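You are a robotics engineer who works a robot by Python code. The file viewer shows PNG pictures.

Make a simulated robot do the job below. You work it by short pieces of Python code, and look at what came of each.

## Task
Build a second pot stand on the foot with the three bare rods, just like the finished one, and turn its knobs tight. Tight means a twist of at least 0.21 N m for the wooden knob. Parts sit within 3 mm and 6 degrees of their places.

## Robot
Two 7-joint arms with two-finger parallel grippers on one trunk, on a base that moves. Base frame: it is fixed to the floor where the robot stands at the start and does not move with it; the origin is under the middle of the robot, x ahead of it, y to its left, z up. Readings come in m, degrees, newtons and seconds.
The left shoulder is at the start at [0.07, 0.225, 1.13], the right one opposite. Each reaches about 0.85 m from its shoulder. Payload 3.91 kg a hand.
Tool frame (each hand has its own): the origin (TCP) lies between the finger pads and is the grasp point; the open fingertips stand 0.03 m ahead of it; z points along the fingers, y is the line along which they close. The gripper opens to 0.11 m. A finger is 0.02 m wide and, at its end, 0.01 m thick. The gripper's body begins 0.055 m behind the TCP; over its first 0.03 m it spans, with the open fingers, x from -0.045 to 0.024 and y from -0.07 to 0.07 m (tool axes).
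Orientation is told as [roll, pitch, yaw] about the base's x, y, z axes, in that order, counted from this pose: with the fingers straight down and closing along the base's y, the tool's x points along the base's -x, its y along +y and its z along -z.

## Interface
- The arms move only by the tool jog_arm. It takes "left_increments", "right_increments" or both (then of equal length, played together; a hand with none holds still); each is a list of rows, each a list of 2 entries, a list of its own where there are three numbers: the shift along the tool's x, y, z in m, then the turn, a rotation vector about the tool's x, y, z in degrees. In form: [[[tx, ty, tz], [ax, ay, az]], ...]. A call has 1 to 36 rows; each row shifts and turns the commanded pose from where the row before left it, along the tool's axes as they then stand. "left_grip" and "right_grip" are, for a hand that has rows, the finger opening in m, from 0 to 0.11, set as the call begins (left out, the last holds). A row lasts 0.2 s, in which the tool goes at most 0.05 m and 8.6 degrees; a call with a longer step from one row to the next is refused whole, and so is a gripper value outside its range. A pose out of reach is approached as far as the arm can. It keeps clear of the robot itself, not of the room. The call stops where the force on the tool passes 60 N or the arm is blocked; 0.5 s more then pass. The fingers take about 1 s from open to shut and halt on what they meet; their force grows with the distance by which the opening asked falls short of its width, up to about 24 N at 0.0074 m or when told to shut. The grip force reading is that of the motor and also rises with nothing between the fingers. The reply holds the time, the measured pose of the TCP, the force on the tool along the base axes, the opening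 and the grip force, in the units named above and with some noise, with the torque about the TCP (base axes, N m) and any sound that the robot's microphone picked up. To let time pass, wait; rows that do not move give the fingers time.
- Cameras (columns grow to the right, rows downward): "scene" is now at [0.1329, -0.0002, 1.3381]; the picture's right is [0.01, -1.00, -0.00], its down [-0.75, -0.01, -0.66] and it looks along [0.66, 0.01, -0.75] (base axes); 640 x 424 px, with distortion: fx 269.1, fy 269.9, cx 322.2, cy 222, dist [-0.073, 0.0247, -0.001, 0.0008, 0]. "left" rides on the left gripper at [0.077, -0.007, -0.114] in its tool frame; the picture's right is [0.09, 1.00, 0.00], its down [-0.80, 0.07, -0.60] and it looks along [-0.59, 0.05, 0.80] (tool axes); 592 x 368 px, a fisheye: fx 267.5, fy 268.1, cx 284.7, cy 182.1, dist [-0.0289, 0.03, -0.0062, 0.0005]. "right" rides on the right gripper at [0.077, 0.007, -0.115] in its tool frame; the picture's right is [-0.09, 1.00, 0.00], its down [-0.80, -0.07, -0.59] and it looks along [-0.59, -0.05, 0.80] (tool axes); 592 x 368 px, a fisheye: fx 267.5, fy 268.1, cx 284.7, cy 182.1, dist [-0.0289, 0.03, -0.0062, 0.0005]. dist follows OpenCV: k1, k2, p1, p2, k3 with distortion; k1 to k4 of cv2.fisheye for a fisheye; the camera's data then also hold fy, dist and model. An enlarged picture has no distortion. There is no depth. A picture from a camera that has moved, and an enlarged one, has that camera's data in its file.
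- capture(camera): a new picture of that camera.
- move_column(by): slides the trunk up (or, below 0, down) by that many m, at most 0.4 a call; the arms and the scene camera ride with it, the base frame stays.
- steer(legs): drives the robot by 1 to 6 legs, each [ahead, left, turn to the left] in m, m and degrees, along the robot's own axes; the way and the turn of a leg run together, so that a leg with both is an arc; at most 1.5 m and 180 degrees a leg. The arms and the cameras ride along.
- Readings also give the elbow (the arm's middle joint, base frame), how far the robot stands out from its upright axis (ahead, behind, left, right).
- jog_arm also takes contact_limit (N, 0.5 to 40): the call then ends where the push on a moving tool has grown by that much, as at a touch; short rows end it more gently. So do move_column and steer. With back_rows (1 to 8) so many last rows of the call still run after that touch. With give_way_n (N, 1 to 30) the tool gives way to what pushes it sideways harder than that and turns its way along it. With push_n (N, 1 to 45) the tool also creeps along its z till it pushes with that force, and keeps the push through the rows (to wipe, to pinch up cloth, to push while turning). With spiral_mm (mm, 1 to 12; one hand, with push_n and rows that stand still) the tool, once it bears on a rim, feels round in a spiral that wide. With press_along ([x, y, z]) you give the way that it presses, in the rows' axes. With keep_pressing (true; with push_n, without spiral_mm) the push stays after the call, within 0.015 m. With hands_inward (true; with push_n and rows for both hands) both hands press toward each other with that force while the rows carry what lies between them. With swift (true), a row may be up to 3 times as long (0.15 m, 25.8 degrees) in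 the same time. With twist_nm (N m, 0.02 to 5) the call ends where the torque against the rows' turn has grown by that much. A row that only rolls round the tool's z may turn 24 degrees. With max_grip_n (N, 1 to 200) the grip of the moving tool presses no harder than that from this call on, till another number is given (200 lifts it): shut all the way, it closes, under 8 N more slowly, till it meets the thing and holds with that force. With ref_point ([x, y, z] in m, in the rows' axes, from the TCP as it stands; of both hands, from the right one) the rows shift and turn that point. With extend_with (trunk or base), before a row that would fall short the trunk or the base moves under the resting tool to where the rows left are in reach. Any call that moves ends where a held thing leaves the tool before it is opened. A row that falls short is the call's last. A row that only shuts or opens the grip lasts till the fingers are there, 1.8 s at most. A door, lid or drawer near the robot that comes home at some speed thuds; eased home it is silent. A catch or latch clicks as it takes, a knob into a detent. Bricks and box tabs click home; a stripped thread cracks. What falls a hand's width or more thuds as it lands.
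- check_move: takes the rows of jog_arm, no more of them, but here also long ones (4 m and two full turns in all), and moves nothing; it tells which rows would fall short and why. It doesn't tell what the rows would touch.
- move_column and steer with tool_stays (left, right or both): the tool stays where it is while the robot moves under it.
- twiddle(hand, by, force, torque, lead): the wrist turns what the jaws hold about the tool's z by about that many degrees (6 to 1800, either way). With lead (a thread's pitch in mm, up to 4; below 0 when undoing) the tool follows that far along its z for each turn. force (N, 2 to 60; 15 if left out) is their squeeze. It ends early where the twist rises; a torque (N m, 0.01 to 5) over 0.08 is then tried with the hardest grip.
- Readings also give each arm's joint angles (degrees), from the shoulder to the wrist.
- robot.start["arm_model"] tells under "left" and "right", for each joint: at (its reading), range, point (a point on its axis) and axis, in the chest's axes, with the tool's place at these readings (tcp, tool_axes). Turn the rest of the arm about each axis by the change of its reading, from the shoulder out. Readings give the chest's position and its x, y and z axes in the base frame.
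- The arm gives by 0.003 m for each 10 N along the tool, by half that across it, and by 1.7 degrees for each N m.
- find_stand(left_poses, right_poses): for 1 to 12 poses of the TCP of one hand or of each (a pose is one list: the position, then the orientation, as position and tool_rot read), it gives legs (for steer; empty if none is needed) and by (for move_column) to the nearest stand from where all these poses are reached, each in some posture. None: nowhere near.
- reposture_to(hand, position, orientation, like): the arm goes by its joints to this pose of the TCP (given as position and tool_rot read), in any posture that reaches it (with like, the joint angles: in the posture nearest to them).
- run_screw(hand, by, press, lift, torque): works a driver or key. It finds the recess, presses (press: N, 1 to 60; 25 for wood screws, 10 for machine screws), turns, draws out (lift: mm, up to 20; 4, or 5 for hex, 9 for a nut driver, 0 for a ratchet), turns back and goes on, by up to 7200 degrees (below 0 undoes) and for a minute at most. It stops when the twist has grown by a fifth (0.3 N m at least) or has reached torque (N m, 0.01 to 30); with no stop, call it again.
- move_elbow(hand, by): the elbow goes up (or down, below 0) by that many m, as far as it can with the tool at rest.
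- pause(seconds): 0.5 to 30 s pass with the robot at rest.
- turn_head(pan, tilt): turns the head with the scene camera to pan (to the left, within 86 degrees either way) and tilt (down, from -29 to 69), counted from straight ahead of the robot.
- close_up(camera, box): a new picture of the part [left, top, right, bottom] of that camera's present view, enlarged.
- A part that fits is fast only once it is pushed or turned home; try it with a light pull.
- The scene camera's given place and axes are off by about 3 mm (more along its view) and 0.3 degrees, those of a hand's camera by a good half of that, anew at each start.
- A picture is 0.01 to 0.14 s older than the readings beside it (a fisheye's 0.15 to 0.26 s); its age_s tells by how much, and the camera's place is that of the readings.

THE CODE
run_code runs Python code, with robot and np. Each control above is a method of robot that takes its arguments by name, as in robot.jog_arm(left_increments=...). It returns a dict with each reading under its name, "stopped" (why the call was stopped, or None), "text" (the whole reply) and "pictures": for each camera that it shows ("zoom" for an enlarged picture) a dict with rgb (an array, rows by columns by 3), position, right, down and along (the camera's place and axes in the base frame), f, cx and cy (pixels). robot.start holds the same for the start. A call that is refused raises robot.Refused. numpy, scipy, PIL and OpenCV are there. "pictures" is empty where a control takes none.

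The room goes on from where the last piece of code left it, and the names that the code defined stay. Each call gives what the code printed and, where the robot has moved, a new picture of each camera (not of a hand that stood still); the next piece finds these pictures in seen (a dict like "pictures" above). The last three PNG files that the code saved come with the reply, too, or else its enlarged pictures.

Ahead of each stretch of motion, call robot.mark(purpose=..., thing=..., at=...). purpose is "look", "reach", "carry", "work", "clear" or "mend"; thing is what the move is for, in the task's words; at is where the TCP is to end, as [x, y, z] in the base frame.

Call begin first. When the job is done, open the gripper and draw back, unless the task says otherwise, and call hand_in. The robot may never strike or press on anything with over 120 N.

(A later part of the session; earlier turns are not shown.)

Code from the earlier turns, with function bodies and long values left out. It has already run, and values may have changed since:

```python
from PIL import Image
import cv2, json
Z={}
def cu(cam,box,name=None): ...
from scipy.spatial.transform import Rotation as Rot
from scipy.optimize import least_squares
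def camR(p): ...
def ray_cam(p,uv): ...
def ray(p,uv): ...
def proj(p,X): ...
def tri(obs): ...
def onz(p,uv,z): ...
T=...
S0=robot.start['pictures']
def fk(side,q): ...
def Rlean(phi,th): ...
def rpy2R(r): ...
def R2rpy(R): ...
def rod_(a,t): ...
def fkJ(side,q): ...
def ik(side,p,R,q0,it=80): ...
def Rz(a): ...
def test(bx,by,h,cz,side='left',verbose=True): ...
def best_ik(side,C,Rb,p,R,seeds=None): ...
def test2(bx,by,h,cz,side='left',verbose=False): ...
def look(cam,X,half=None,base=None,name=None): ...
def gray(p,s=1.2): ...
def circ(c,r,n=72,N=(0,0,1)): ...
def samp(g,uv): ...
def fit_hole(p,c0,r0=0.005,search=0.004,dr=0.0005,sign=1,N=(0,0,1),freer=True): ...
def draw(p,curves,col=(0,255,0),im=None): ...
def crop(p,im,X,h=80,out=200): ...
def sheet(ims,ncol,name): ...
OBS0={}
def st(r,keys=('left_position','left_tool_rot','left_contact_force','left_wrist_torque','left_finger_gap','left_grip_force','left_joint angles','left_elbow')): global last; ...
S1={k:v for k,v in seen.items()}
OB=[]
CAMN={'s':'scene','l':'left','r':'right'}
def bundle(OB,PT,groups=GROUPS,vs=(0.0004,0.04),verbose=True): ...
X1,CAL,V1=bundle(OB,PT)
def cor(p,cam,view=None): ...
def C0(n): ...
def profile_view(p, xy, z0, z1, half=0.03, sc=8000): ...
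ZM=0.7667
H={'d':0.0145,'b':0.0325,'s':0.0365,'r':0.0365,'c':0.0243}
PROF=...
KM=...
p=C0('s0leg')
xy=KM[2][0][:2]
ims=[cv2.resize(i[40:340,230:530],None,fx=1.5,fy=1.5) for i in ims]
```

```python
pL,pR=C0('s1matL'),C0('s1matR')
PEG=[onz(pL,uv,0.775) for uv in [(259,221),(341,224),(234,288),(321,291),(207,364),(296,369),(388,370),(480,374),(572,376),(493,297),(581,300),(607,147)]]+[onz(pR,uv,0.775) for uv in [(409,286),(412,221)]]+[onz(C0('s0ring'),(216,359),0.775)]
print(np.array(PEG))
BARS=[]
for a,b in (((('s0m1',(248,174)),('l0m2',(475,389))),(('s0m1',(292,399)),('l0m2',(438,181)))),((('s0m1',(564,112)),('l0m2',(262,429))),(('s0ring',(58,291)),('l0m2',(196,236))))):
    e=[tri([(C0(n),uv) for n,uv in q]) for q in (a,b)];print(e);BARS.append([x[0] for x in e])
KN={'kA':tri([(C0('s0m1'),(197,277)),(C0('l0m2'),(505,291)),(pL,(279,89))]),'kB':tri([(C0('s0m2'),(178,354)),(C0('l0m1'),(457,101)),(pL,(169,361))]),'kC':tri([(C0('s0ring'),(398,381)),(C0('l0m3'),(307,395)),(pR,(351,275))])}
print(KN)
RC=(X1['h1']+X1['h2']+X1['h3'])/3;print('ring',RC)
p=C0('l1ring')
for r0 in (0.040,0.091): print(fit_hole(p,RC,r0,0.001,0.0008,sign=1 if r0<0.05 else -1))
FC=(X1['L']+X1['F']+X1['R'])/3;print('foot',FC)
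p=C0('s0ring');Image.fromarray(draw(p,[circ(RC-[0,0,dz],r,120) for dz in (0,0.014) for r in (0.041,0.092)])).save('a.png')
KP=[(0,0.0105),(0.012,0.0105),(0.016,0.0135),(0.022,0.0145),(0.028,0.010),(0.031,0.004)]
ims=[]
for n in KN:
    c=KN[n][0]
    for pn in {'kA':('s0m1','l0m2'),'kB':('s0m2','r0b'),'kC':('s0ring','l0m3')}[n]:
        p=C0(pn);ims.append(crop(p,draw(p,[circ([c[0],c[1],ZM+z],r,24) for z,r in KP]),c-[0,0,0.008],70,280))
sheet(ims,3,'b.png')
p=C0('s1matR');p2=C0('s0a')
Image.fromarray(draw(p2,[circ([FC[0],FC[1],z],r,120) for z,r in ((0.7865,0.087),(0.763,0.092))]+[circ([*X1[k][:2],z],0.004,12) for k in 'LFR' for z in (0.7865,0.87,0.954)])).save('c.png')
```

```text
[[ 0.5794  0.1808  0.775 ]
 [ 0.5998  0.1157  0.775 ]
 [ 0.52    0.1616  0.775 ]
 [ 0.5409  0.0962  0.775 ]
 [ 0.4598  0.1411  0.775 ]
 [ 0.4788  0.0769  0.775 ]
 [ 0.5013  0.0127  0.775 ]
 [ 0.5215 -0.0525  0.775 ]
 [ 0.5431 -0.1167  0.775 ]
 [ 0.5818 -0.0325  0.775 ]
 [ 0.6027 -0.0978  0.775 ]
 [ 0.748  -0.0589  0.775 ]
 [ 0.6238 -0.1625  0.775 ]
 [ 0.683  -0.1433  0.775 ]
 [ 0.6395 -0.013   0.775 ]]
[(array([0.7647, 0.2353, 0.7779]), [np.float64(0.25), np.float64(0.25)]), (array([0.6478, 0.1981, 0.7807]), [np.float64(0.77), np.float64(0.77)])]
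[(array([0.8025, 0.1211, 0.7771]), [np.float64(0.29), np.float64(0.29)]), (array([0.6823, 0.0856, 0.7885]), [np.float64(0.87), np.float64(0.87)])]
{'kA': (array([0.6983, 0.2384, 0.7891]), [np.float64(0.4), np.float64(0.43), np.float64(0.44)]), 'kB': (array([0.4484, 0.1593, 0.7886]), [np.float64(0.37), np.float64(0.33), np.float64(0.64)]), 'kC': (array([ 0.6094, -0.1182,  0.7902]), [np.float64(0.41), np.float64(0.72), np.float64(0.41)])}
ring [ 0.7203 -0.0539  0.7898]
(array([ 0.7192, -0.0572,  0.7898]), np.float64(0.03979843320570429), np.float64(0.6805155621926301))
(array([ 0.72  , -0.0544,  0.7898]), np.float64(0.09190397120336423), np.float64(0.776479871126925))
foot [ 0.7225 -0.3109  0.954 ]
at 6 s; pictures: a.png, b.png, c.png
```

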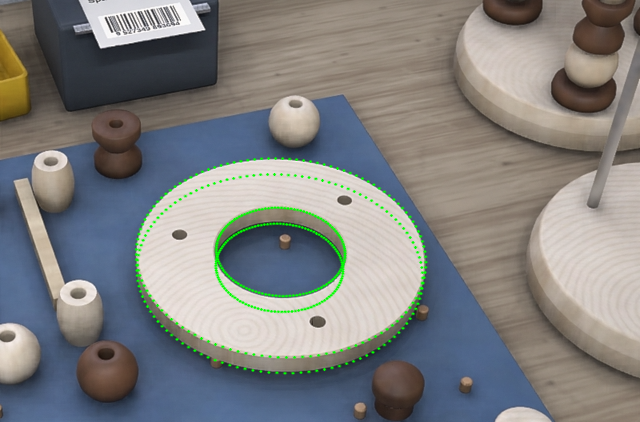

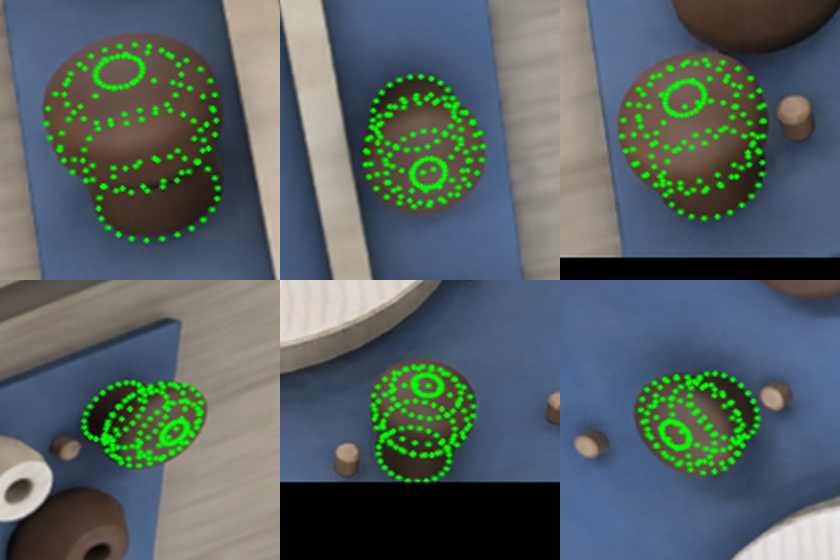

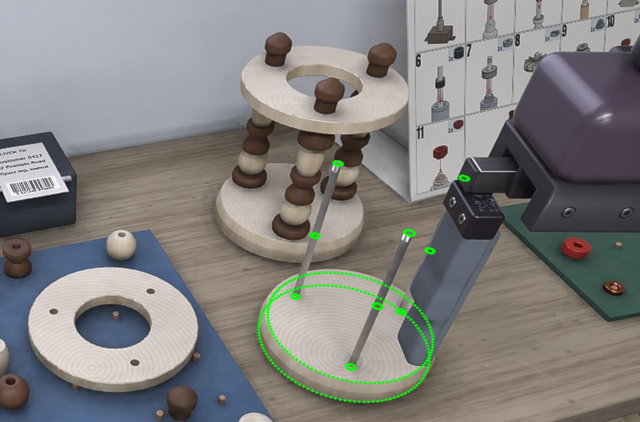

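```python
def pose(r,side='left'): return np.array(r[side+'_position']),rpy2R(r[side+'_tool_rot'])
# nominal mount from the readings
ms=[]
for r,p in ((robot.start,S0['left']),(last,S1['left'])):
    t,R=pose(r);print(R.T@(p['position']-t));print(R.T@camR(p));ms.append(R.T@camR(p))
for r,p in ((robot.start,S0['right']),(last,S1['right'])):
    t,R=pose(r,'right');print(R.T@(p['position']-t))
a=cu('left',[140,110,220,190],'l1f1');b=cu('left',[350,125,430,205],'l1f2')
def finger_edges(gap):
    out=[]
    for s in (-1,1):
        y=s*gap/2;L=lambda a,b:np.linspace(a,b,25)
        out+= [L([0.01,y,0.03],[-0.01,y,0.03]),L([0.01,y,0.03],[0.01,y,-0.03]),L([-0.01,y,0.03],[-0.01,y,-0.03]),L([0.01,y,0.03],[0.01,y+s*0.01,0.03]),L([0.01,y+s*0.01,0.03],[0.01,y+s*0.01,0.0])]
    return out
MP=np.array([0.077,-0.007,-0.114]);U,_,Vt=np.linalg.svd(sum(ms));MR=U@Vt
def tool_from_cam(p):
    R=camR(p)@MR.T;return np.array(p['position'])-R@MP,R
ims=[]
for p in (a,b):
    t,R=tool_from_cam(p);ims.append(draw(cor(p,'left'),[e@R.T+t for e in finger_edges(0.1097)]))
sheet(ims,2,'f.png');print(t,R2rpy(R))
```

```text
[ 0.0765 -0.0052 -0.1153]
[[ 0.0875 -0.7993 -0.5946]
 [ 0.9962  0.0694  0.0533]
 [-0.0013 -0.5969  0.8023]]
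[ 0.0773 -0.0062 -0.1165]
[[ 0.0884 -0.8007 -0.5925]
 [ 0.9961  0.0714  0.0521]
 [ 0.0006 -0.5948  0.8039]]
[ 0.0786  0.008  -0.1143]
[ 0.0787  0.0071 -0.1143]
[ 0.7391 -0.2683  1.1997] [  0.0372   0.1714 -12.2722]
at 6 s; pictures: f.png
```

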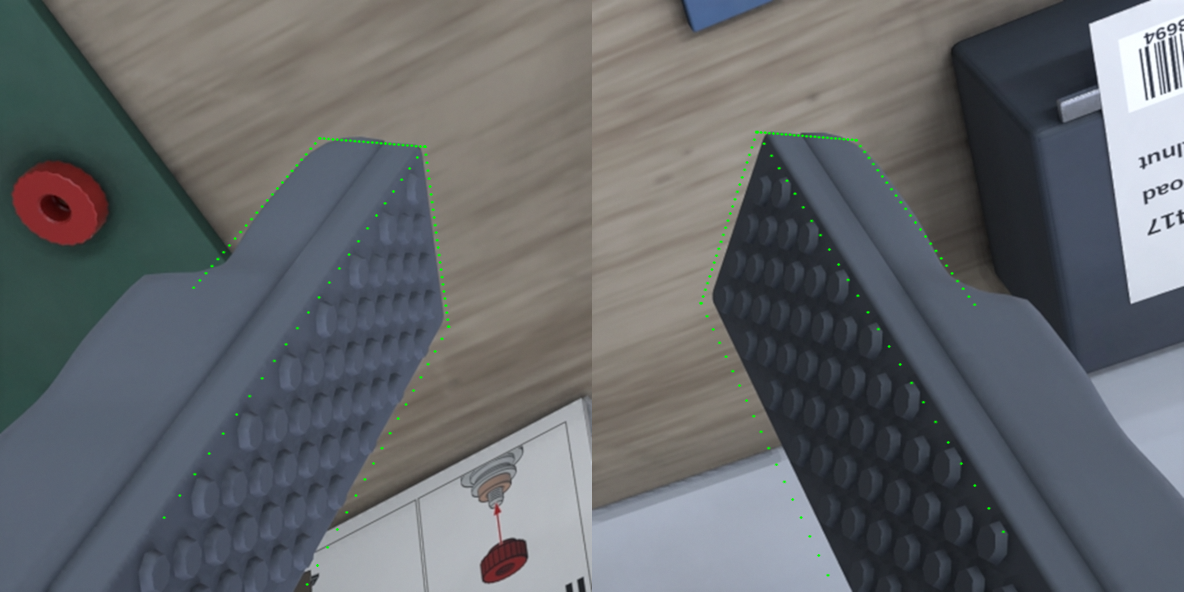

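```python
al=MR[:,2].copy();rt=np.cross([0,0,1.],al);rt=rt/np.linalg.norm(rt)*np.sign(rt@MR[:,0]);MR=np.c_[rt,np.cross(al,rt),al];print(MR)
UP=np.array([0,0,1.]);TH=30
def boxpts(x,y,z,d=0.004):
    g=[np.linspace(a,b,max(2,int(abs(b-a)/d)+1)) for a,b in (x,y,z)];P=np.array(np.meshgrid(*g,indexing='ij'))
    m=np.zeros(P.shape[1:],bool);m[[0,-1]]=1;m[:,[0,-1]]=1;m[:,:,[0,-1]]=1;return P[:,m].T
_t=np.linspace(0,2*np.pi,36,endpoint=False)
BODY=np.r_[boxpts((-0.045,0.024),(-0.07,0.07),(-0.115,-0.055),0.006),np.concatenate([np.c_[0.052*np.cos(_t),0.052*np.sin(_t),np.full(36,z)] for z in np.arange(-0.25,-0.11,0.01)]),
  boxpts((-0.019,0.019),(-0.019,0.019),(-0.04,0.003),0.006)@MR.T+MP]
def fingers(gap): return np.concatenate([boxpts(x,(s*gap/2,s*(gap/2+t)),z,0.003) for s in (-1,1) for x,t,z in (((-0.01,0.01),0.01,(0.003,0.03)),((-0.011,0.011),0.017,(-0.04,0.003)),((-0.013,0.013),0.021,(-0.06,-0.04)))])
RAD={'d':0.022,'b':0.0175,'s':0.017,'r':0.014,'c':0.0205,'k':0.015}
OBST={}
for n in X1:
    if n[0] in 'dbsrc': OBST[n]=(X1[n][0],X1[n][1],RAD[n[0]],X1[n][2])
    if n[0]=='x': OBST[n]=(X1[n][0],X1[n][1],RAD[n[1]],X1[n][2])
for n in KN: OBST[n]=(KN[n][0][0],KN[n][0][1],0.015,0.799)
for i,p in enumerate(PEG): OBST['peg%d'%i]=(p[0],p[1],0.004,0.776)
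BARS[1][1]=onz(C0('l0m2'),(196,236),0.778)
for i,(a,b) in enumerate(BARS):
    for j,t in enumerate(np.linspace(0,1,24)): OBST['bar%d_%d'%(i,j)]=(*(a+(b-a)*t)[:2],0.0055,0.779)
OBST['ring']=(RC[0],RC[1],0.092,0.79);OBST['foot']=(FC[0],FC[1],0.093,0.787)
for n in 'LFR': OBST[n]=(X1[n][0],X1[n][1],0.004,0.954)
MC=np.mean([k[0] for k in KM],0);OBST['model']=(MC[0],MC[1],0.094,0.98)
print('model',MC,'boxes',onz(C0('s0ring'),(66,110),0.763),onz(C0('s0ring'),(217,85),0.763),onz(C0('s0b'),(272,68),0.763),onz(C0('s0b'),(360,42),0.763))
for j,t in enumerate(np.linspace(0,1,10)):
    a=onz(C0('s0ring'),(217,85),0.763);b=onz(C0('s0b'),(272,68),0.763);q=a+(b-a)*t;OBST['box%d'%j]=(q[0]+0.04,q[1]+0.012,0.042,0.82)
def clear(t,R,gap,skip=(),part='all',extra=None):
    P={'all':lambda:np.r_[fingers(gap),BODY],'fingers':lambda:fingers(gap),'body':lambda:BODY}[part]()
    if extra is not None: P=np.r_[P,extra]
    P=P@R.T+t;ns=[n for n in OBST if n not in skip];O=np.array([OBST[n] for n in ns])
    dr=np.hypot(P[:,None,0]-O[:,0],P[:,None,1]-O[:,1])-O[:,2];dz=P[:,None,2]-O[:,3]
    d=np.where((dr>0)&(dz>0),np.hypot(dr,dz),np.maximum(dr,dz)).min(0);i=d.argmin();return round(d[i],4),ns[i]
AX0=np.array([-0.005,0,0.026]);AXD=np.array([0.5,0,-np.sqrt(3)/2])   # bead axis in the tool frame
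LOW={'d':0.0069,'b':0.0095,'s':0.007,'r':0.0095,'c':0.0066}            # height of AX0 over the bead's bottom
def bottom_tool(k): return AX0-LOW[k]*AXD
def tcp_for(k,bottom,R): return np.array(bottom)-R@bottom_tool(k)
CH=np.array([0.1862,-0.3002,1.209]);RB=Rz(-12.2)
for n in sorted(OBST):
    if n[0] in 'dbsrc' and len(n)==2:
        row=[]
        for phi in range(105,226,15):
            R=Rlean(phi,TH);t=tcp_for(n[0],[*OBST[n][:2],ZM],R)
            c=clear(t,R,2*RAD[n[0]]+0.012,(n,));m=best_ik('left',CH,RB,t,R)[0]
            row.append('%d:%.0f%s/%d'%(phi,c[0]*1000,c[1][:3],m))
        print(n,' '.join(row))
for n,ph in (('R',range(180,221,5)),('L',range(120,156,5)),('F',range(130,201,10))):
    row=[]
    for phi in ph:
        R=Rlean(phi,TH);t=tcp_for('d',[*OBST[n][:2],0.81],R)
        c=clear(t,R,0.056,(n,'foot'));row.append('%d:%.0f%s/%d'%(phi,c[0]*1000,c[1][:3],best_ik('left',CH,RB,t,R)[0]))
    print(n,' '.join(row))
R=Rlean(195,TH)
for z in (0.787,0.80,0.805,0.81,0.82): print(z,clear(tcp_for('d',[*OBST['R'][:2],z],R),R,0.056,('foot',),'body'))
```

```text
[[ 0.0884 -0.7999 -0.5935]
 [ 0.9961  0.071   0.0527]
 [-0.     -0.5959  0.8031]]
model [ 0.9477 -0.2915  0.9683] boxes [0.9    0.0981 0.763 ] [ 0.9326 -0.0151  0.763 ] [0.8486 0.2207 0.763 ] [0.8975 0.126  0.763 ]
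b1 105:4c1/13 120:4bar/35 135:2c1/42 150:2c1/40 165:4bar/38 180:7b2/34 195:4b2/31 210:2b2/30 225:-1b2/30
b2 105:4peg/18 120:10peg/37 135:7xb/43 150:7b1/37 165:-1b1/33 180:-0b1/29 195:-1xb/27 210:-1r2/27 225:-4r2/28
b3 105:6rin/34 120:8rin/42 135:13rin/47 150:21rin/48 165:28rin/47 180:30rin/43 195:22rin/36 210:14rin/27 225:9rin/18
c1 105:-3b1/23 120:-0b1/38 135:3b1/37 150:3peg/34 165:3peg/29 180:1peg/25 195:8peg/22 210:2peg/20 225:3c2/21
c2 105:-9kB/26 120:-6kB/34 135:-0kB/33 150:2r3/32 165:-1r3/27 180:-2r3/23 195:6r3/19 210:3kB/17 225:-3kB/15
c3 105:10xd/21 120:9xd/17 135:12xd/14 150:6peg/10 165:1peg/8 180:-2peg/6 195:-3peg/5 210:-3peg/5 225:-0peg/0
d1 105:18box/18 120:13bar/31 135:4bar/45 150:-1bar/52 165:-3bar/55 180:-3bar/55 195:-3bar/51 210:-3bar/45 225:-1bar/35
d2 105:10b1/9 120:9b1/28 135:11kA/48 150:6bar/50 165:2bar/48 180:0bar/45 195:0bar/42 210:-1bar/41 225:-1bar/41
d3 105:17peg/21 120:13peg/17 135:6peg/13 150:-0peg/10 165:-2peg/8 180:-2peg/7 195:1c3/8 210:-0peg/3 225:-2peg/1
r1 105:4bar/23 120:2bar/35 135:-2bar/47 150:-4bar/51 165:-5bar/53 180:-4bar/52 195:-4bar/48 210:-5bar/40 225:-5bar/29
r2 105:-2bar/21 120:-4bar/39 135:-6xb/43 150:-4xb/37 165:-0bar/33 180:-3b2/30 195:-6b2/28 210:-3b2/29 225:0b2/28
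r3 105:4c2/25 120:2c2/29 135:3c2/26 150:4kB/22 165:-1kB/18 180:0peg/15 195:-1peg/11 210:-0peg/9 225:0sC/7
sA 105:1bar/-29 120:-3bar/17 135:-4bar/33 150:-5bar/47 165:-5bar/56 180:-5bar/58 195:-1bar/56 210:3bar/50 225:9bar/43
sB 105:4box/26 120:16box/38 135:21r1/47 150:17r1/51 165:11r1/52 180:3r1/50 195:-2r1/44 210:2r1/36 225:4r1/26
sC 105:20xd/25 120:19peg/23 135:13peg/20 150:8peg/16 165:1r3/13 180:-2peg/10 195:-3peg/7 210:-2peg/6 225:-1peg/6
R 180:3F/16 185:10F/14 190:16F/12 195:22F/10 200:27F/8 205:31F/7 210:35F/5 215:38F/4 220:40F/3
L 120:38F/41 125:36F/41 130:32F/41 135:28F/41 140:23F/40 145:18F/39 150:11F/37 155:4F/36
F 130:65L/28 140:71L/27 150:74L/27 160:73xs/25 170:70xs/17 180:72xs/13 190:72R/10 200:70R/9
0.787 (np.float64(-0.0006), 'R')
0.8 (np.float64(0.0117), 'R')
0.805 (np.float64(0.0117), 'R')
0.81 (np.float64(0.0117), 'R')
0.82 (np.float64(0.0117), 'R')
at 6 s; pictures: none, as the robot has not moved
```

```python
ORDER=[('d3','R'),('b3','R'),('sC','R'),('r3','R'),('c3','R'),('d2','L'),('b2','L'),('sB','L'),('r2','L'),('c2','L'),('d1','F'),('b1','F'),('sA','F'),('r1','F'),('c1','F')]
gone=[]
for n,rod in ORDER:
    row=[]
    for phi in list(range(90,236,8)):
        R=Rlean(phi,TH);t=tcp_for(n[0],[*OBST[n][:2],ZM],R)
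        c=clear(t,R,2*RAD[n[0]]+0.010,[n]+gone)
        if c[0]>0.003: row.append('%d:%.0f%s/%d'%(phi,c[0]*1000,c[1][:3],best_ik('left',CH,RB,t,R)[0]))
    print(n,' '.join(row));gone.append(n)
def smooth(s): return s*s*(3-2*s)
from scipy.spatial.transform import Slerp
def bez(pts,rad):
    # polyline with rounded corners, densely sampled
    pts=[np.array(p,float) for p in pts];out=[pts[0]]
    for i in range(1,len(pts)-1):
        a,b,c=pts[i-1],pts[i],pts[i+1];la,lc=np.linalg.norm(a-b),np.linalg.norm(c-b);r=rad[i-1] if hasattr(rad,'__len__') else rad
        ra,rc=(r if hasattr(r,'__len__') else (r,r))
        p=b+(a-b)/la*min(ra,la*(1 if i==1 else 0.5));q=b+(c-b)/lc*min(rc,lc*(1 if i==len(pts)-2 else 0.5))
        out+=list(np.linspace(out[-1],p,40)[1:]);s=np.linspace(0,1,40)[1:,None];out+=list((1-s)**2*p+2*s*(1-s)*b+s*s*q)
    out+=list(np.linspace(out[-1],pts[-1],40)[1:]);P=np.array(out)
    keep=np.r_[True,np.linalg.norm(np.diff(P,axis=0),axis=1)>1e-7];return P[keep]
def plan(pts,Rs,ref=np.zeros(3),rad=0.05,turn=(0,1),vmax=0.045,wmax=8.0,v0=0.008,v1=0.008,acc=0.013):
    # pts: way of the tool-frame point ref; Rs: orientations passed between the shares turn[0] and turn[1] of the way
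    P=bez(pts,rad);L=np.r_[0,np.cumsum(np.linalg.norm(np.diff(P,axis=0),axis=1))];s=np.linspace(0,L[-1],600)
    P=np.c_[[np.interp(s,L,P[:,i]) for i in range(3)]].T
    rr=Rot.from_matrix(np.array(Rs));an=np.r_[0,np.cumsum((rr[1:]*rr[:-1].inv()).magnitude()+1e-9)]
    u=np.clip((s/L[-1]-turn[0])/(turn[1]-turn[0]),0,1);u=0.5*u+0.5*smooth(u)
    Q=Slerp(an/an[-1],rr)(u);Tt=P-Q.apply(ref)
    dl=np.maximum(np.linalg.norm(np.diff(Tt,axis=0),axis=1),np.diff(s));da=np.degrees((Q[1:]*Q[:-1].inv()).magnitude())
    d=np.maximum(dl,da*vmax/wmax);D=np.r_[0,np.cumsum(d)];m=(D[1:]+D[:-1])/2
    v=np.minimum(vmax,np.minimum(np.sqrt(v0**2+2*acc*m),np.sqrt(v1**2+2*acc*(D[-1]-m))))
    tt=np.r_[0,np.cumsum(d/v)];n=max(1,int(np.ceil(tt[-1])));idx=np.interp(np.linspace(0,tt[-1],n+1),tt,np.arange(600))
    Qi=Slerp(np.arange(600),Q)(idx);Pi=np.c_[[np.interp(idx,np.arange(600),P[:,i]) for i in range(3)]].T
    return [(Pi[i]-Qi[i].apply(ref),Qi[i].as_matrix()) for i in range(n+1)]
def rows_of(poses):
    return [[(Ra.T@(tb-ta)).round(6).tolist(),Rot.from_matrix(Ra.T@Rb).as_rotvec(degrees=True).round(4).tolist()] for (ta,Ra),(tb,Rb) in zip(poses[:-1],poses[1:])]
def now(cam='left'):
    p=robot.capture(camera=cam)['pictures'][cam];return tool_from_cam(p)
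def path_clear(poses,gap,skip=(),extra=None):
    out=[]
    for (ta,Ra),(tb,Rb) in zip(poses[:-1],poses[1:]):
        out.append(min(clear((ta+tb)/2,Rot.from_matrix([Ra,Rb]).mean().as_matrix(),gap,skip,extra=extra),clear(tb,Rb,gap,skip,extra=extra)))
    return ' '.join('%.0f%s'%(c*1000,n[:3]) for c,n in out)
t,R=now()
Rg=Rlean(122,TH);tg=tcp_for('d',[*OBST['d3'][:2],ZM],Rg)
for mid in (Rlean(250,12),Rlean(60,12)):
    ps=plan([t,tg+[0,0,0.2],tg+[0,0,0.035]],[R,mid,Rg],rad=[(0.25,0.13)],turn=(0,0.92))
    print(len(ps)-1,path_clear(ps,0.06));print(robot.check_move(left_increments=rows_of(ps))['text'])
    q=np.array(last['left_joint angles'])
    for i,(a,b) in enumerate(ps):
        q,e,m,P=ik('left',RB.T@(a-CH),RB.T@b,q,25)
        if i%4==0 or i==len(ps)-1: print(i,q.round(0),round(e,4))
```

```text
d3 90:12peg/23 98:15peg/23 106:18peg/20 114:16peg/18 122:12peg/16 130:8peg/14 138:4peg/12 202:4c3/10
b3 90:6box/18 98:7box/28 106:7rin/35 114:8rin/41 122:9rin/43 130:12rin/46 138:15rin/47 146:19rin/48 154:23rin/48 162:27rin/47 170:30rin/46 178:30rin/43 186:27rin/40 194:23rin/36 202:18rin/32 210:15rin/27 218:12rin/22 226:9rin/17 234:8rin/14
sC 90:14r3/12 98:17r3/19 106:21r3/26 114:20peg/25 122:18peg/23 130:14peg/21 138:12peg/19 146:9peg/17 154:5r3/15
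r3 90:12peg/12 98:8c2/19 106:4c2/26 138:5c2/25 146:6kB/23 234:4peg/8
c3 90:15xd/16 98:12xd/23 106:10xd/21 114:9xd/19 122:10xd/17 130:11xd/15 138:12peg/13 146:8peg/11 154:4peg/10
d2 90:14b1/0 98:13b1/3 106:10b1/10 114:9b1/20 122:10b1/30 130:12b1/41 138:10kA/51 146:8bar/51 154:6bar/49 162:4bar/49
b2 106:4peg/19 114:8peg/30 122:11peg/39 130:9xb/45 138:7xb/42 146:7xb/39 154:4b1/36
sB 90:3r1/9 98:4box/17 106:4box/27 114:9box/33 122:18r1/40 130:21r1/45 138:21r1/48 146:18r1/50 154:15r1/51 162:12r1/52 170:8r1/51 178:4r1/50 210:3r1/36 218:5r1/31 226:5r1/26 234:6r1/21
r2 186:4bar/29 194:8bar/28 202:10rin/28 210:8rin/29 218:6rin/31 226:5rin/27 234:4xb/18
c2 146:4kB/32 154:7peg/30 162:10peg/28 170:14peg/26 178:17peg/24 186:15kB/21 194:10kB/20 202:6kB/18
d1 90:4box/4 98:9box/10 106:20box/19 114:16bar/27 122:12bar/32 130:8bar/40 138:4bar/46
b1 90:3peg/-60 98:4c1/0 106:6c1/15 114:5bar/27 122:4c1/37 162:3bar/39 170:6bar/37 178:11bar/35 186:15bar/33 194:18bar/31 202:17peg/30 210:14peg/30 218:10peg/30 226:6peg/30
sA 90:7bar/-60 98:3bar/-44 218:6bar/47 226:9bar/43 234:12bar/38
r1 106:5bar/23 114:4bar/29
c1 90:6peg/3 98:11peg/14 106:15peg/24 114:13peg/32 122:9peg/39 130:7peg/37 138:5peg/36 146:3peg/35 154:4peg/33 162:4peg/30 194:7peg/22 202:6peg/21 218:3peg/20 226:5peg/21 234:5peg/22
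32 212L 205L 192F 181F 171F 165F 161F 160F 160F 162F 162L 160L 156F 151F 148F 146F 145F 145F 146F 149F 154F 158F 161xs 150xs 139xs 128xs 117xs 103kC 85d3 62d3 37d3 23d3
left hand would fall short: row 20, 21, 22, 23, 24, 25, 26, 27, 28, 29, 30 (row 20: joint 4, 5 at its end (1 is at the shoulder); short by 0.004 m and 2.0 degrees; another posture of the arm reaches the last pose; with extend_with the robot looks for a place from which the rows are in reach)
0 [ 143.   11. -135.   73.  -81.   58.  135.] 0.0
4 [ 144.   21. -132.   90.  -80.   49.  120.] 0.0
8 [ 145.   29. -131.  104.  -80.   41.   95.] 0.0
12 [ 145.   36. -130.  116.  -81.   32.   70.] 0.0
16 [ 142.   49. -126.  131.  -83.   17.   46.] 0.0
20 [ 135.   70. -121.  144.  -84.   -1.   15.] 0.007
24 [ 89.  99. -85. 144. -73. -12. -38.] 0.0535
28 [ 60. 113. -85. 144. -39.  -7. -95.] 0.0079
32 [  33.  104.  -81.  133.  -18.   -5. -120.] 0.0
21 210L 199L 183F 169F 158F 150F 144F 140F 139F 140F 143F 148F 156F 166F 154kC 135kC 114kC 92kC 62d3 36d3 23d3
left hand would fall short: row 6, 7, 8, 9, 10, 11, 12, 13, 14, 15, 16, 17, 18, 19 (row 6: joint 5, 7 at its end (1 is at the shoulder); short by 0.022 m and 7.0 degrees; another posture of the arm reaches the last pose; with extend_with the robot looks for a place from which the rows are in reach)
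0 [ 143.   11. -135.   73.  -81.   58.  135.] 0.0
4 [ 140.   32. -125.   96.  -83.   44.  164.] 0.0
8 [ 129.   54. -110.  113.  -84.   32.  172.] 0.1505
12 [113.  76. -98. 127. -84.  22. 172.] 0.2866
16 [ 104.  103. -104.  138.  -71.    9.  172.] 0.3506
20 [ 147.  147. -144.  130.  -84.  -25.  172.] 0.2728
21 [ 148.  147. -146.  128.  -84.  -26.  172.] 0.2636
at 6 s; pictures: scene
```

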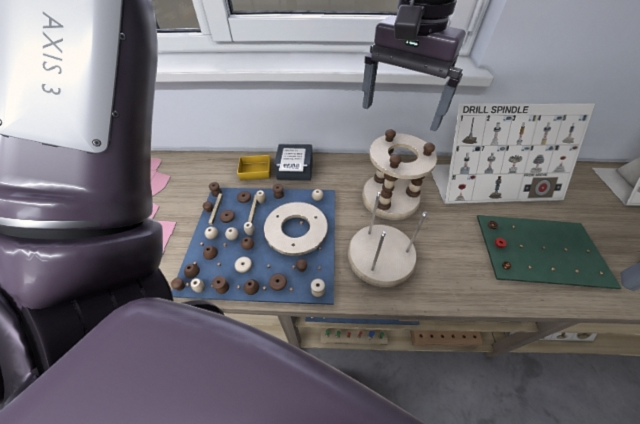

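```python
def simq(ps,q=None,every=3):
    q=np.array(last['left_joint angles']) if q is None else q
    for i,(a,b) in enumerate(ps):
        q,e,m,P=ik('left',RB.T@(a-CH),RB.T@b,q,22)
        if i%every==0 or i==len(ps)-1: print(i,q.round(0),round(e,4),(CH+RB@P[3]).round(2))
    return q
def chk(ps):
    r=robot.check_move(left_increments=rows_of(ps));return r['text']
Rg=Rlean(118,TH);tg=tcp_for('d',[*OBST['d3'][:2],ZM],Rg)
ps=plan([t,[0.66,-0.10,1.04],tg+[0,0,0.085],tg+[0,0,0.03]],[R,Rlean(235,8),Rlean(170,20),Rg],rad=[0.2,(0.1,0.04)],turn=(0,0.93))
print(len(ps)-1,path_clear(ps,0.06));print(chk(ps));q=simq(ps)
ps2=plan([ps[-1][0],tg],[Rg,Rg]);print(chk(ps+ps2[1:]))
```

```text
33 211L 203L 192L 182F 172F 164F 160F 157F 156L 151L 147L 144L 142L 141L 141L 142L 145L 149L 151F 152F 153F 157F 151kC 140kC 129kC 118kC 108kC 99kC 89kC 73kC 54d3 32d3 18d3
every row is in reach
0 [ 143.   11. -135.   73.  -81.   57.  135.] 0.0 [ 0.49 -0.09  1.44]
3 [ 143.   19. -133.   84.  -80.   51.  125.] 0.0 [ 0.5  -0.05  1.43]
6 [ 142.   27. -132.   94.  -80.   43.  105.] 0.0 [ 0.5  -0.01  1.42]
9 [ 141.   34. -131.  102.  -80.   36.   84.] 0.0 [0.5  0.02 1.4 ]
12 [ 140.   40. -130.  109.  -81.   29.   63.] 0.0 [0.5  0.05 1.38]
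15 [ 138.   47. -128.  116.  -82.   21.   41.] 0.0 [0.49 0.08 1.36]
18 [ 134.   58. -125.  125.  -84.    9.   21.] 0.0 [0.48 0.12 1.32]
21 [ 125.   71. -118.  133.  -84.   -3.   -3.] 0.0017 [0.45 0.16 1.27]
24 [ 104.   85. -102.  140.  -80.  -14.  -33.] 0.0 [0.4  0.19 1.22]
27 [ 78. 102. -88. 142. -59. -13. -73.] 0.0 [0.32 0.21 1.22]
30 [  58.  108.  -89.  138.  -35.   -5. -110.] 0.0 [0.3  0.2  1.25]
33 [  39.  103.  -85.  131.  -21.   -3. -124.] 0.0 [0.33 0.2  1.25]
every row is in reach
at 6 s; pictures: scene
```

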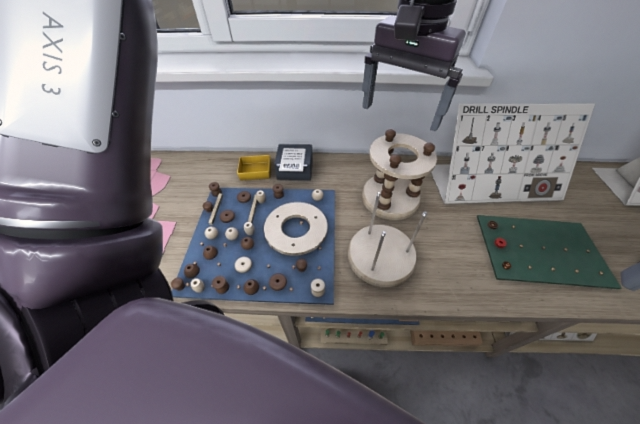

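```python
NAME={'d':'dark disc bead','b':'light ball bead','s':'dark spool bead','r':'light barrel bead','c':'dark cone bead','k':'wooden knob'}
def jog(ps,grip=None,**kw):
    rows=rows_of(ps) if isinstance(ps[0],tuple) else ps
    if grip is not None: kw['left_grip']=grip
    r=st(robot.jog_arm(left_increments=rows,**kw));return r
def report(tg,Rg):
    t,R=now();tr,Rr=pose(last)
    print('cam-pose err mm',((t-tg)*1000).round(2),'deg',Rot.from_matrix(R@Rg.T).as_rotvec(degrees=True).round(2),'| reading err',((tr-tg)*1000).round(2),Rot.from_matrix(Rr@Rg.T).as_rotvec(degrees=True).round(2));return t,R
t,R=now()
Rg=Rlean(130,TH);tg=tcp_for('d',[*OBST['d2'][:2],ZM],Rg)
ps=plan([t,[0.72,0.0,1.04],tg+[0,0,0.09],tg+[0,0,0.03]],[R,Rlean(240,8),Rlean(175,20),Rg],rad=[0.25,(0.12,0.045)],turn=(0,0.93))
print(len(ps)-1,path_clear(ps,0.06));c=chk(ps);print(c)
if c.startswith('every'):
    robot.mark(purpose='reach',thing=NAME['d'],at=tg.round(4).tolist())
    r=jog(ps,0.055);report(*ps[-1])
```

```text
31 212L 201L 189L 180L 175L 174L 174L 178L 183L 188mod 190mod 193mod 198mod 202L 206L 206L 205r2 193r2 183r2 173r2 164r2 154r2 144r2 130r2 116r2 101r2 85r2 68b2 43b2 26b2 18d2
every row is in reach
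t 12.9 stopped: None | position=[0.6843, 0.1728, 0.8266] tool_rot=[0.0, 30.0, 130.0] contact_force=[0.7, -0.5, -0.3] wrist_torque=[-0.01, 0.01, 0.01] finger_gap=0.0556 grip_force=0.1 joint angles=[99.7, 96.8, -127.4, 81.5, -42.1, 25.8, -136.9] elbow=[0.3449, 0.2027, 1.1946]
cam-pose err mm [-1.86  0.92 -1.06] deg [ 0.02 -0.06  0.23] | reading err [-1.42  0.7  -2.02] [ 0. -0.  0.]
at 13 s; pictures: scene, left
```

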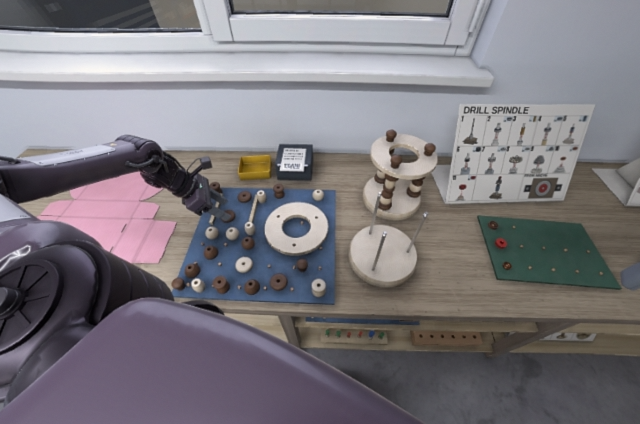

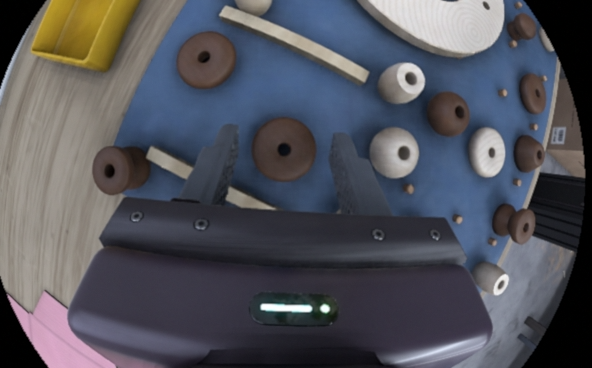

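```python
GONE=set()
def visible(p,X):
    u,v=proj(p,X)[0]
    if not(12<u<580 and 12<v<(195 if 90<u<470 else 350)): return False
    return np.hypot(u-285,v-182)<262
def survey(view,names=None,show=True,thr=0.5):
    base=robot.capture(camera='left')['pictures']['left'];ims=[]
    for n in (names or [k for k in X1 if k not in 'LFR' and k not in GONE]):
        if not visible(base,X1[n]): continue
        p=look('left',X1[n],30,base);pc=cor(p,'left');c,r,s=fit_hole(pc,X1[n],0.0045,0.003,freer=False)
        if s>thr: OB.append((n,view,'left',p,proj(pc,c)[0]))
        print(n,((c-X1[n])*1000)[:2].round(1),round(s,2),end=' | ')
        im=crop(pc,draw(pc,[circ(c,r,16)]),c,100,110);cv2.putText(im,n+' %.2f'%s,(2,12),0,0.4,(255,255,0),1);ims.append(im)
    print()
    if ims: sheet(ims,8,'survey.png')
survey('left2')
X2,CAL2,V2=bundle(OB,X1)
for k in X2: print(k,((X2[k]-X1[k])*1000).round(1),end=' ')
```

```text
b2 [-1.2 -1.7] 0.74 | c3 [-1.8 -3.2] 0.67 | d1 [-0.7 -0.9] 0.86 | d2 [-0.7 -1.3] 1.05 | r2 [-1.  -1.8] 0.74 | r3 [-2.5 -2.5] 0.73 | sA [-1.  -0.4] 0.89 | sC [-1.9 -2.8] 0.71 | xb [-1.5 -2.2] 0.74 | xd [-1.3 -2.5] 0.7 | 
cost 57.24409936939088 median 0.4721455808996746
bad [('d2', 'right0', np.float64(7.6)), ('L', 'left0', np.float64(3.6)), ('r3', 'right0', np.float64(2.7)), ('h1', 'right0', np.float64(2.7)), ('d3', 'right0', np.float64(2.1)), ('b1', 'right0', np.float64(1.9)), ('xd', 'right0', np.float64(1.9)), ('c3', 'right0', np.float64(1.5))]
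scene [ 1.81  0.78 -0.55] [-0.144 -0.057 -0.194]
left [ 0.02 -0.04  0.89] [ 0.011 -0.229  0.042]
right [-1.18 -0.   -2.38] [-0.126  0.089  0.122]
  left0 [-0.07 -0.05 -0.39] [ 0.025 -0.005 -0.083]
  left1 [0.14 0.15 0.06] [-0.027  0.026 -0.001]
  left2 [-0.07 -0.1   0.34] [ 0.002 -0.029  0.091]
  right0 [-0.12  0.27  0.09] [-0.052 -0.005  0.016]
  right1 [ 0.08 -0.27 -0.13] [ 0.044  0.009 -0.011]
  scene0 [ 0.03 -0.1  -0.08] [-0.005  0.004  0.   ]
  scene1 [0.01 0.11 0.07] [ 0.002 -0.005 -0.003]
F [-0.4 -0.3  0.7] L [-0.5 -0.4  0.7] R [-0.5 -0.3  0.7] b1 [-0.3 -0.7  0.9] b2 [-0.3 -0.6  0.9] b3 [-0.6 -0.6  0.9] c1 [-0.3 -0.7  1. ] c2 [-0.2 -0.8  1. ] c3 [-0.2 -0.6  1. ] d1 [-0.4 -0.6  0.8] d2 [-0.1 -0.7  0.8] d3 [-0.2 -0.5  0.8] h1 [-0.4 -0.5  0.9] h2 [-0.4 -0.6  0.9] h3 [-0.5 -0.5  0.9] r1 [-0.5 -0.7  0.9] r2 [-0.4 -0.6  0.9] r3 [-0.2 -0.7  1. ] sA [-0.6 -0.7  1. ] sB [-0.5 -0.6  0.9] sC [-0.1 -0.7  0.9] xb [-0.5 -0.6  1. ] xd [-0.2 -0.7  0.9] xs [-0.3 -0.4  0.9]
at 13 s; pictures: survey.png
```

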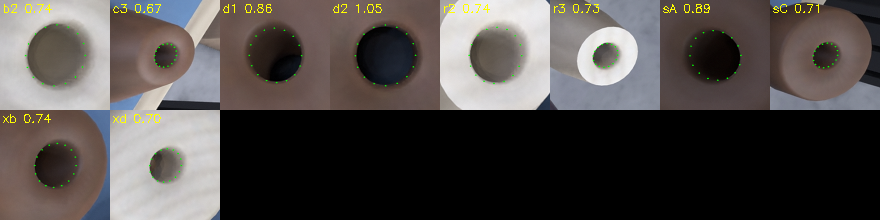

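```python
def adopt(X,C,V):
    global X1,CAL,V1,ZM
    X1,CAL,V1=X,C,V
    for n in X1:
        if n in OBST: OBST[n]=(X1[n][0],X1[n][1],OBST[n][2],X1[n][2])
    ZM=X1['d3'][2]-0.0144
adopt(X2,CAL2,V2);print('ZM',ZM)
def finger_check(gap):
    base=robot.capture(camera='left')['pictures']['left'];t,R=tool_from_cam(base)
    p=look('left',t+R@[0,0,0.02],75,base);return p,draw(cor(p,'left'),[e@R.T+t for e in finger_edges(gap)])
def find_bead(n,show=True):
    base=robot.capture(camera='left')['pictures']['left'];p=cor(look('left',X1[n],42,base),'left')
    c,r,s=fit_hole(p,X1[n],0.0045,0.004,freer=False);print(n,'seen at',c,'diff',((c-X1[n])*1000).round(1),round(s,2))
    return c,s,p
c,s,p=find_bead('d2')
pf,im=finger_check(0.0556)
Image.fromarray(np.hstack([draw(p,[circ(c,0.0045,16),circ(c-[0,0,0.0072],0.022,48)]),im])).save('a.png')
t,R=now();Rg=Rlean(130,TH);tg=tcp_for('d',[c[0],c[1],ZM],Rg)
print(tg-t)
ps=plan([t,tg+[0,0,0.018],tg+[0,0,0.006]],[R,Rg],rad=0.01,v0=0.006,v1=0.005)
r=jog(ps);t,R=report(*ps[-1])
if r['stopped'] is None:
    r=jog(plan([t,tg],[R,Rg],vmax=0.003),contact_limit=3);report(tg,Rg);print(r['text'])
```

```text
ZM 0.7675886922277849
d2 seen at [0.691  0.1647 0.782 ] diff [-0.2 -0.1  0. ] 1.06
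[ 0.0016 -0.0017 -0.0281]
t 13.9 stopped: None | position=[0.686, 0.171, 0.8058] tool_rot=[0.1, 30.0, 129.8] contact_force=[-0.2, 0.2, 0.3] wrist_torque=[0.03, -0.02, -0.04] finger_gap=0.0556 grip_force=0.0 joint angles=[97.1, 93.7, -131.1, 79.5, -35.2, 27.8, -134.4] elbow=[0.3597, 0.2032, 1.1954]
cam-pose err mm [ 1.04 -0.21  0.47] deg [-0.07  0.   -0.36] | reading err [ 0.52 -0.33  0.29] [-0.06  0.07 -0.25]
t 14.8 stopped: None | position=[0.6852, 0.1704, 0.799] tool_rot=[0.2, 30.0, 130.2] contact_force=[0.2, -0.3, 0.3] wrist_torque=[-0.02, 0.02, -0.01] finger_gap=0.0556 grip_force=0.0 joint angles=[96.3, 93.2, -132.0, 79.3, -33.1, 27.9, -133.1] elbow=[0.3617, 0.199, 1.197]
cam-pose err mm [-1.26 -1.52  1.95] deg [-0.12 -0.04  0.14] | reading err [-0.28 -0.93 -0.51] [-0.11  0.13  0.1 ]
time: 14.8
left_position: [0.6852, 0.1704, 0.799]
left_tool_rot: [0.2, 30.0, 130.2]
left_contact_force: [0.2, -0.3, 0.3]
left_wrist_torque: [-0.02, 0.02, -0.01]
left_finger_gap: 0.0556
left_grip_force: 0.0
left_joint angles: [96.3, 93.2, -132.0, 79.3, -33.1, 27.9, -133.1]
left_elbow: [0.3617, 0.199, 1.197]
right_position: [0.5053, -0.5993, 1.1973]
right_tool_rot: [-0.2, 0.2, -12.2]
right_contact_force: [0.2, 0.2, 0.7]
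right_wrist_torque: [0.01, -0.03, -0.04]
right_finger_gap: 0.1101
right_grip_force: 0.0
right_joint angles: [-8.8, 142.9, 39.4, 117.1, -77.2, 55.1, 147.6]
right_elbow: [0.2165, -0.7093, 1.4495]
left joints allow a turn about the tool's z of: [40.0, -300.0]
trunk travel left (down, up): [-0.705, 0.235]
robot x, y, heading: [0.1848, -0.3009, -12.0]
stands out: [0.434, 0.265, 0.675, 0.472]
chest position: [0.1843, -0.2967, 1.2098]
chest axes: [[0.9773, -0.2117, -0.0024], [0.2117, 0.9773, -0.0015], [0.0027, 0.0009, 1.0]]
head pan, tilt: [32.0, 52.0]
at 15 s; pictures: scene, left, a.png
```

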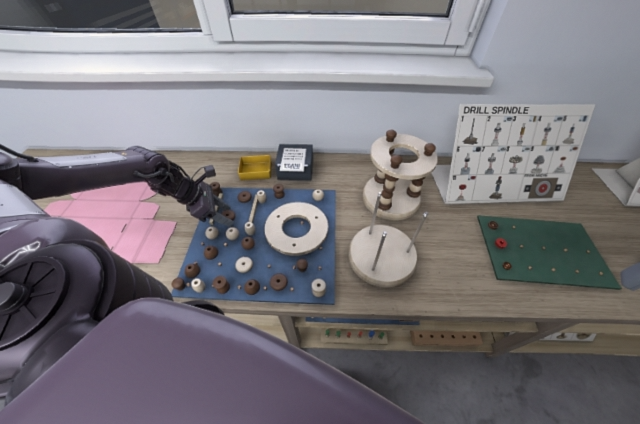

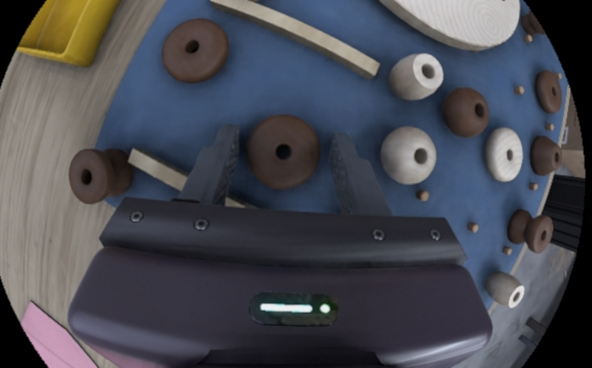

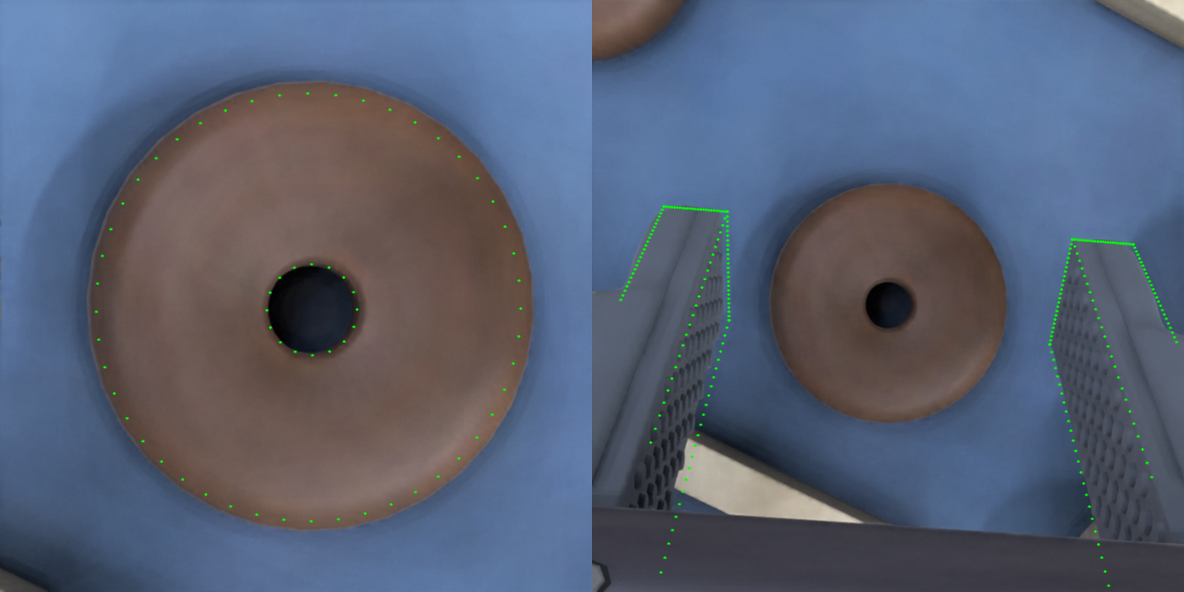

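```python
RAD['d']=0.023
survey('left3')
X2,CAL2,V2=bundle(OB,X1,vs=(0.0008,0.1))
adopt(X2,CAL2,V2);print('ZM',ZM,X1['d2'])
def true_tool(view):
    p=robot.capture(camera='left')['pictures']['left'];q=cor(p,'left',view);d=CAL['left']
    R=camR(q)@Rot.from_rotvec(d[3:]).as_matrix().T@MR.T;return np.array(q['position'])-R@(MP+MR@d[:3]),R
t,R=true_tool('left3');tg=tcp_for('d',[*X1['d2'][:2],ZM],Rg)
print('true err',((t-tg)*1000).round(2),Rot.from_matrix(R@Rg.T).as_rotvec(degrees=True).round(2),'corner over mat',(t+R@[-0.01,0,0.03])[2]-ZM)
print('disc centre in tool',R.T@(X1['d2']-[0,0,0.0072]-t))
```

```text
b2 [ 0.7 -0.9] 0.74 | d1 [-0.2 -1.2] 0.87 | d2 [ 0.2 -1.4] 1.04 | r2 [ 0.3 -0.6] 0.73 | r3 [ 2.7 -0.9] 0.73 | sA [-0.4 -1.7] 0.88 | xb [ 0.7 -0.6] 0.73 | xd [ 1.3 -0.5] 0.69 | 
cost 52.01552500008094 median 0.42015682029192236
bad [('d2', 'right0', np.float64(7.6)), ('L', 'left0', np.float64(2.8)), ('r3', 'right0', np.float64(2.8)), ('h1', 'right0', np.float64(2.6)), ('d3', 'right0', np.float64(2.1)), ('b1', 'right0', np.float64(1.9)), ('xd', 'right0', np.float64(1.9)), ('c3', 'right0', np.float64(1.5))]
scene [ 2.27  0.84 -0.36] [-0.118 -0.067 -0.2  ]
left [-0.36 -0.21  0.66] [-0.059 -0.202  0.042]
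right [-1.17  0.01 -2.14] [-0.139  0.065  0.104]
  left0 [ 0.08 -0.01 -0.11] [ 0.061 -0.031 -0.123]
  left1 [ 0.09 -0.11  0.24] [-0.065  0.036 -0.019]
  left2 [ 0.33 -0.45  0.55] [ 0.047 -0.078  0.089]
  left3 [-0.59  0.55 -0.65] [-0.059  0.023  0.054]
  right0 [-0.33 -0.02  0.01] [-0.108  0.009  0.018]
  right1 [ 0.15  0.02 -0.16] [0.065 0.007 0.007]
  scene0 [ 0.08 -0.28 -0.13] [-0.025 -0.001 -0.007]
  scene1 [0.07 0.34 0.12] [ 0.012 -0.007 -0.015]
ZM 0.767512585499252 [0.6916 0.1644 0.7819]
true err [-1.81 -0.42  2.72] [-0.1   0.02  0.08] corner over mat 0.0036645512476918274
disc centre in tool [-0.0055 -0.0017  0.0285]
at 15 s; pictures: survey.png
```

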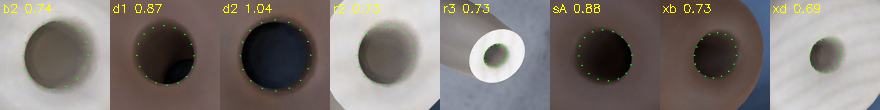

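```python
def step(R,d,n=1,rot=(0,0,0)):
    return [[(R.T@np.array(d)/n).round(6).tolist(),(np.array(rot)/n).round(4).tolist()] for i in range(n)]
ZERO=[[0,0,0],[0,0,0]]
CMD_R=Rg.copy()
r=jog(step(Rg,tg-t+[0,0,0.0003]),contact_limit=3)
def pnp(names,thr=0.55):
    # true tool pose from the mapped holes in the present left view
    base=robot.capture(camera='left')['pictures']['left'];pc0=cor(base,'left');D=[];Xs=[]
    for n in names:
        if n in GONE or not visible(base,X1[n]): continue
        pc=cor(look('left',X1[n],30,base),'left');c,r_,s=fit_hole(pc,X1[n],0.0045,0.004,freer=False)
        if s>thr: D.append(ray_cam(pc,proj(pc,c)[0]));Xs.append(X1[n])
    D=np.array(D);Xs=np.array(Xs);R0=camR(pc0);p0=pc0['position']
    def res(x):
        c=(Xs-p0-x[:3])@(Rot.from_rotvec(x[3:]).as_matrix()@R0);c/=np.linalg.norm(c,axis=1)[:,None]
        return np.r_[((c-D)/0.001).ravel(),x[:3]/0.001,x[3:]/np.radians(0.12)]
    o=least_squares(res,np.zeros(6),loss='soft_l1',f_scale=2,x_scale=0.001);x=o.x;d=CAL['left']
    print('pnp n',len(D),'shift',(x[:3]*1000).round(2),np.degrees(x[3:]).round(2),'cost',round(o.cost,1))
    R=Rot.from_rotvec(x[3:]).as_matrix()@R0@Rot.from_rotvec(d[3:]).as_matrix().T@MR.T
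    return p0+x[:3]-R@(MP+MR@d[:3]),R
MAPN=[k for k in X1 if k not in 'LFR']
report(tg,Rg);t,R=pnp(MAPN);print('true err',((t-tg)*1000).round(2),Rot.from_matrix(R@Rg.T).as_rotvec(degrees=True).round(2),'disc centre in tool',R.T@(X1['d2']-[0,0,0.0072]-t))
if abs(t[2]-tg[2])<0.0012:
    r=jog([ZERO],0.0);print(r['text'])
p=cor(look('left',X1['d2'],75),'left');Image.fromarray(p['rgb']).save('a.png')
```

```text
t 15.8 stopped: stopped in row 1 (left hand): the force on the tool changed by as much as was asked; the commanded pose now lies on the row's line, as far along as the tool got | position=[0.6861, 0.1703, 0.7986] tool_rot=[0.1, 30.0, 130.2] contact_force=[-0.1, 0.1, 2.2] wrist_torque=[0.02, -0.04, 0.03] finger_gap=0.0556 grip_force=0.1 joint angles=[96.1, 93.0, -132.0, 79.1, -32.9, 28.0, -133.0] elbow=[0.3612, 0.2016, 1.1964]
cam-pose err mm [0.09 1.41 0.64] deg [-0.14  0.01  0.07] | reading err [ 0.11 -0.75 -0.83] [-0.06  0.07  0.15]
pnp n 8 shift [-1.68 -1.24  0.57] [ 0.06 -0.07  0.1 ] cost 3.4
true err [-1.42  0.28  1.2 ] [-0.09 -0.06  0.17] disc centre in tool [-0.0045 -0.0009  0.0273]
t 17.1 stopped: None | position=[0.6872, 0.1702, 0.798] tool_rot=[0.3, 30.0, 130.3] contact_force=[-0.2, -0.4, 1.5] wrist_torque=[-0.01, -0.01, -0.01] finger_gap=0.0439 grip_force=24.0 joint angles=[96.1, 92.9, -131.9, 79.1, -32.9, 28.1, -132.8] elbow=[0.364, 0.1994, 1.1947]
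time: 17.1
left_position: [0.6872, 0.1702, 0.798]
left_tool_rot: [0.3, 30.0, 130.3]
left_contact_force: [-0.2, -0.4, 1.5]
left_mean force: [-0.33, 0.18, 1.1]
left_wrist_torque: [-0.01, -0.01, -0.01]
left_finger_gap: 0.0439
left_grip_force: 24.0
left_joint angles: [96.1, 92.9, -131.9, 79.1, -32.9, 28.1, -132.8]
left_elbow: [0.364, 0.1994, 1.1947]
right_position: [0.5053, -0.5995, 1.1973]
right_tool_rot: [-0.2, 0.2, -12.2]
right_contact_force: [-0.1, -0.3, 0.5]
right_mean force: [-0.22, -0.2, 0.01]
right_wrist_torque: [0.01, 0.02, 0.0]
right_finger_gap: 0.1101
right_grip_force: 0.0
right_joint angles: [-8.8, 142.9, 39.4, 117.1, -77.1, 55.1, 147.6]
right_elbow: [0.2165, -0.7093, 1.4495]
left joints allow a turn about the tool's z of: [40.0, -300.0]
trunk travel left (down, up): [-0.705, 0.235]
robot x, y, heading: [0.1849, -0.3009, -12.0]
stands out: [0.432, 0.265, 0.675, 0.472]
chest position: [0.1843, -0.2969, 1.2098]
chest axes: [[0.9773, -0.2117, -0.0024], [0.2117, 0.9773, -0.0013], [0.0027, 0.0008, 1.0]]
head pan, tilt: [32.0, 52.0]
at 17 s; pictures: scene, left, a.png
```

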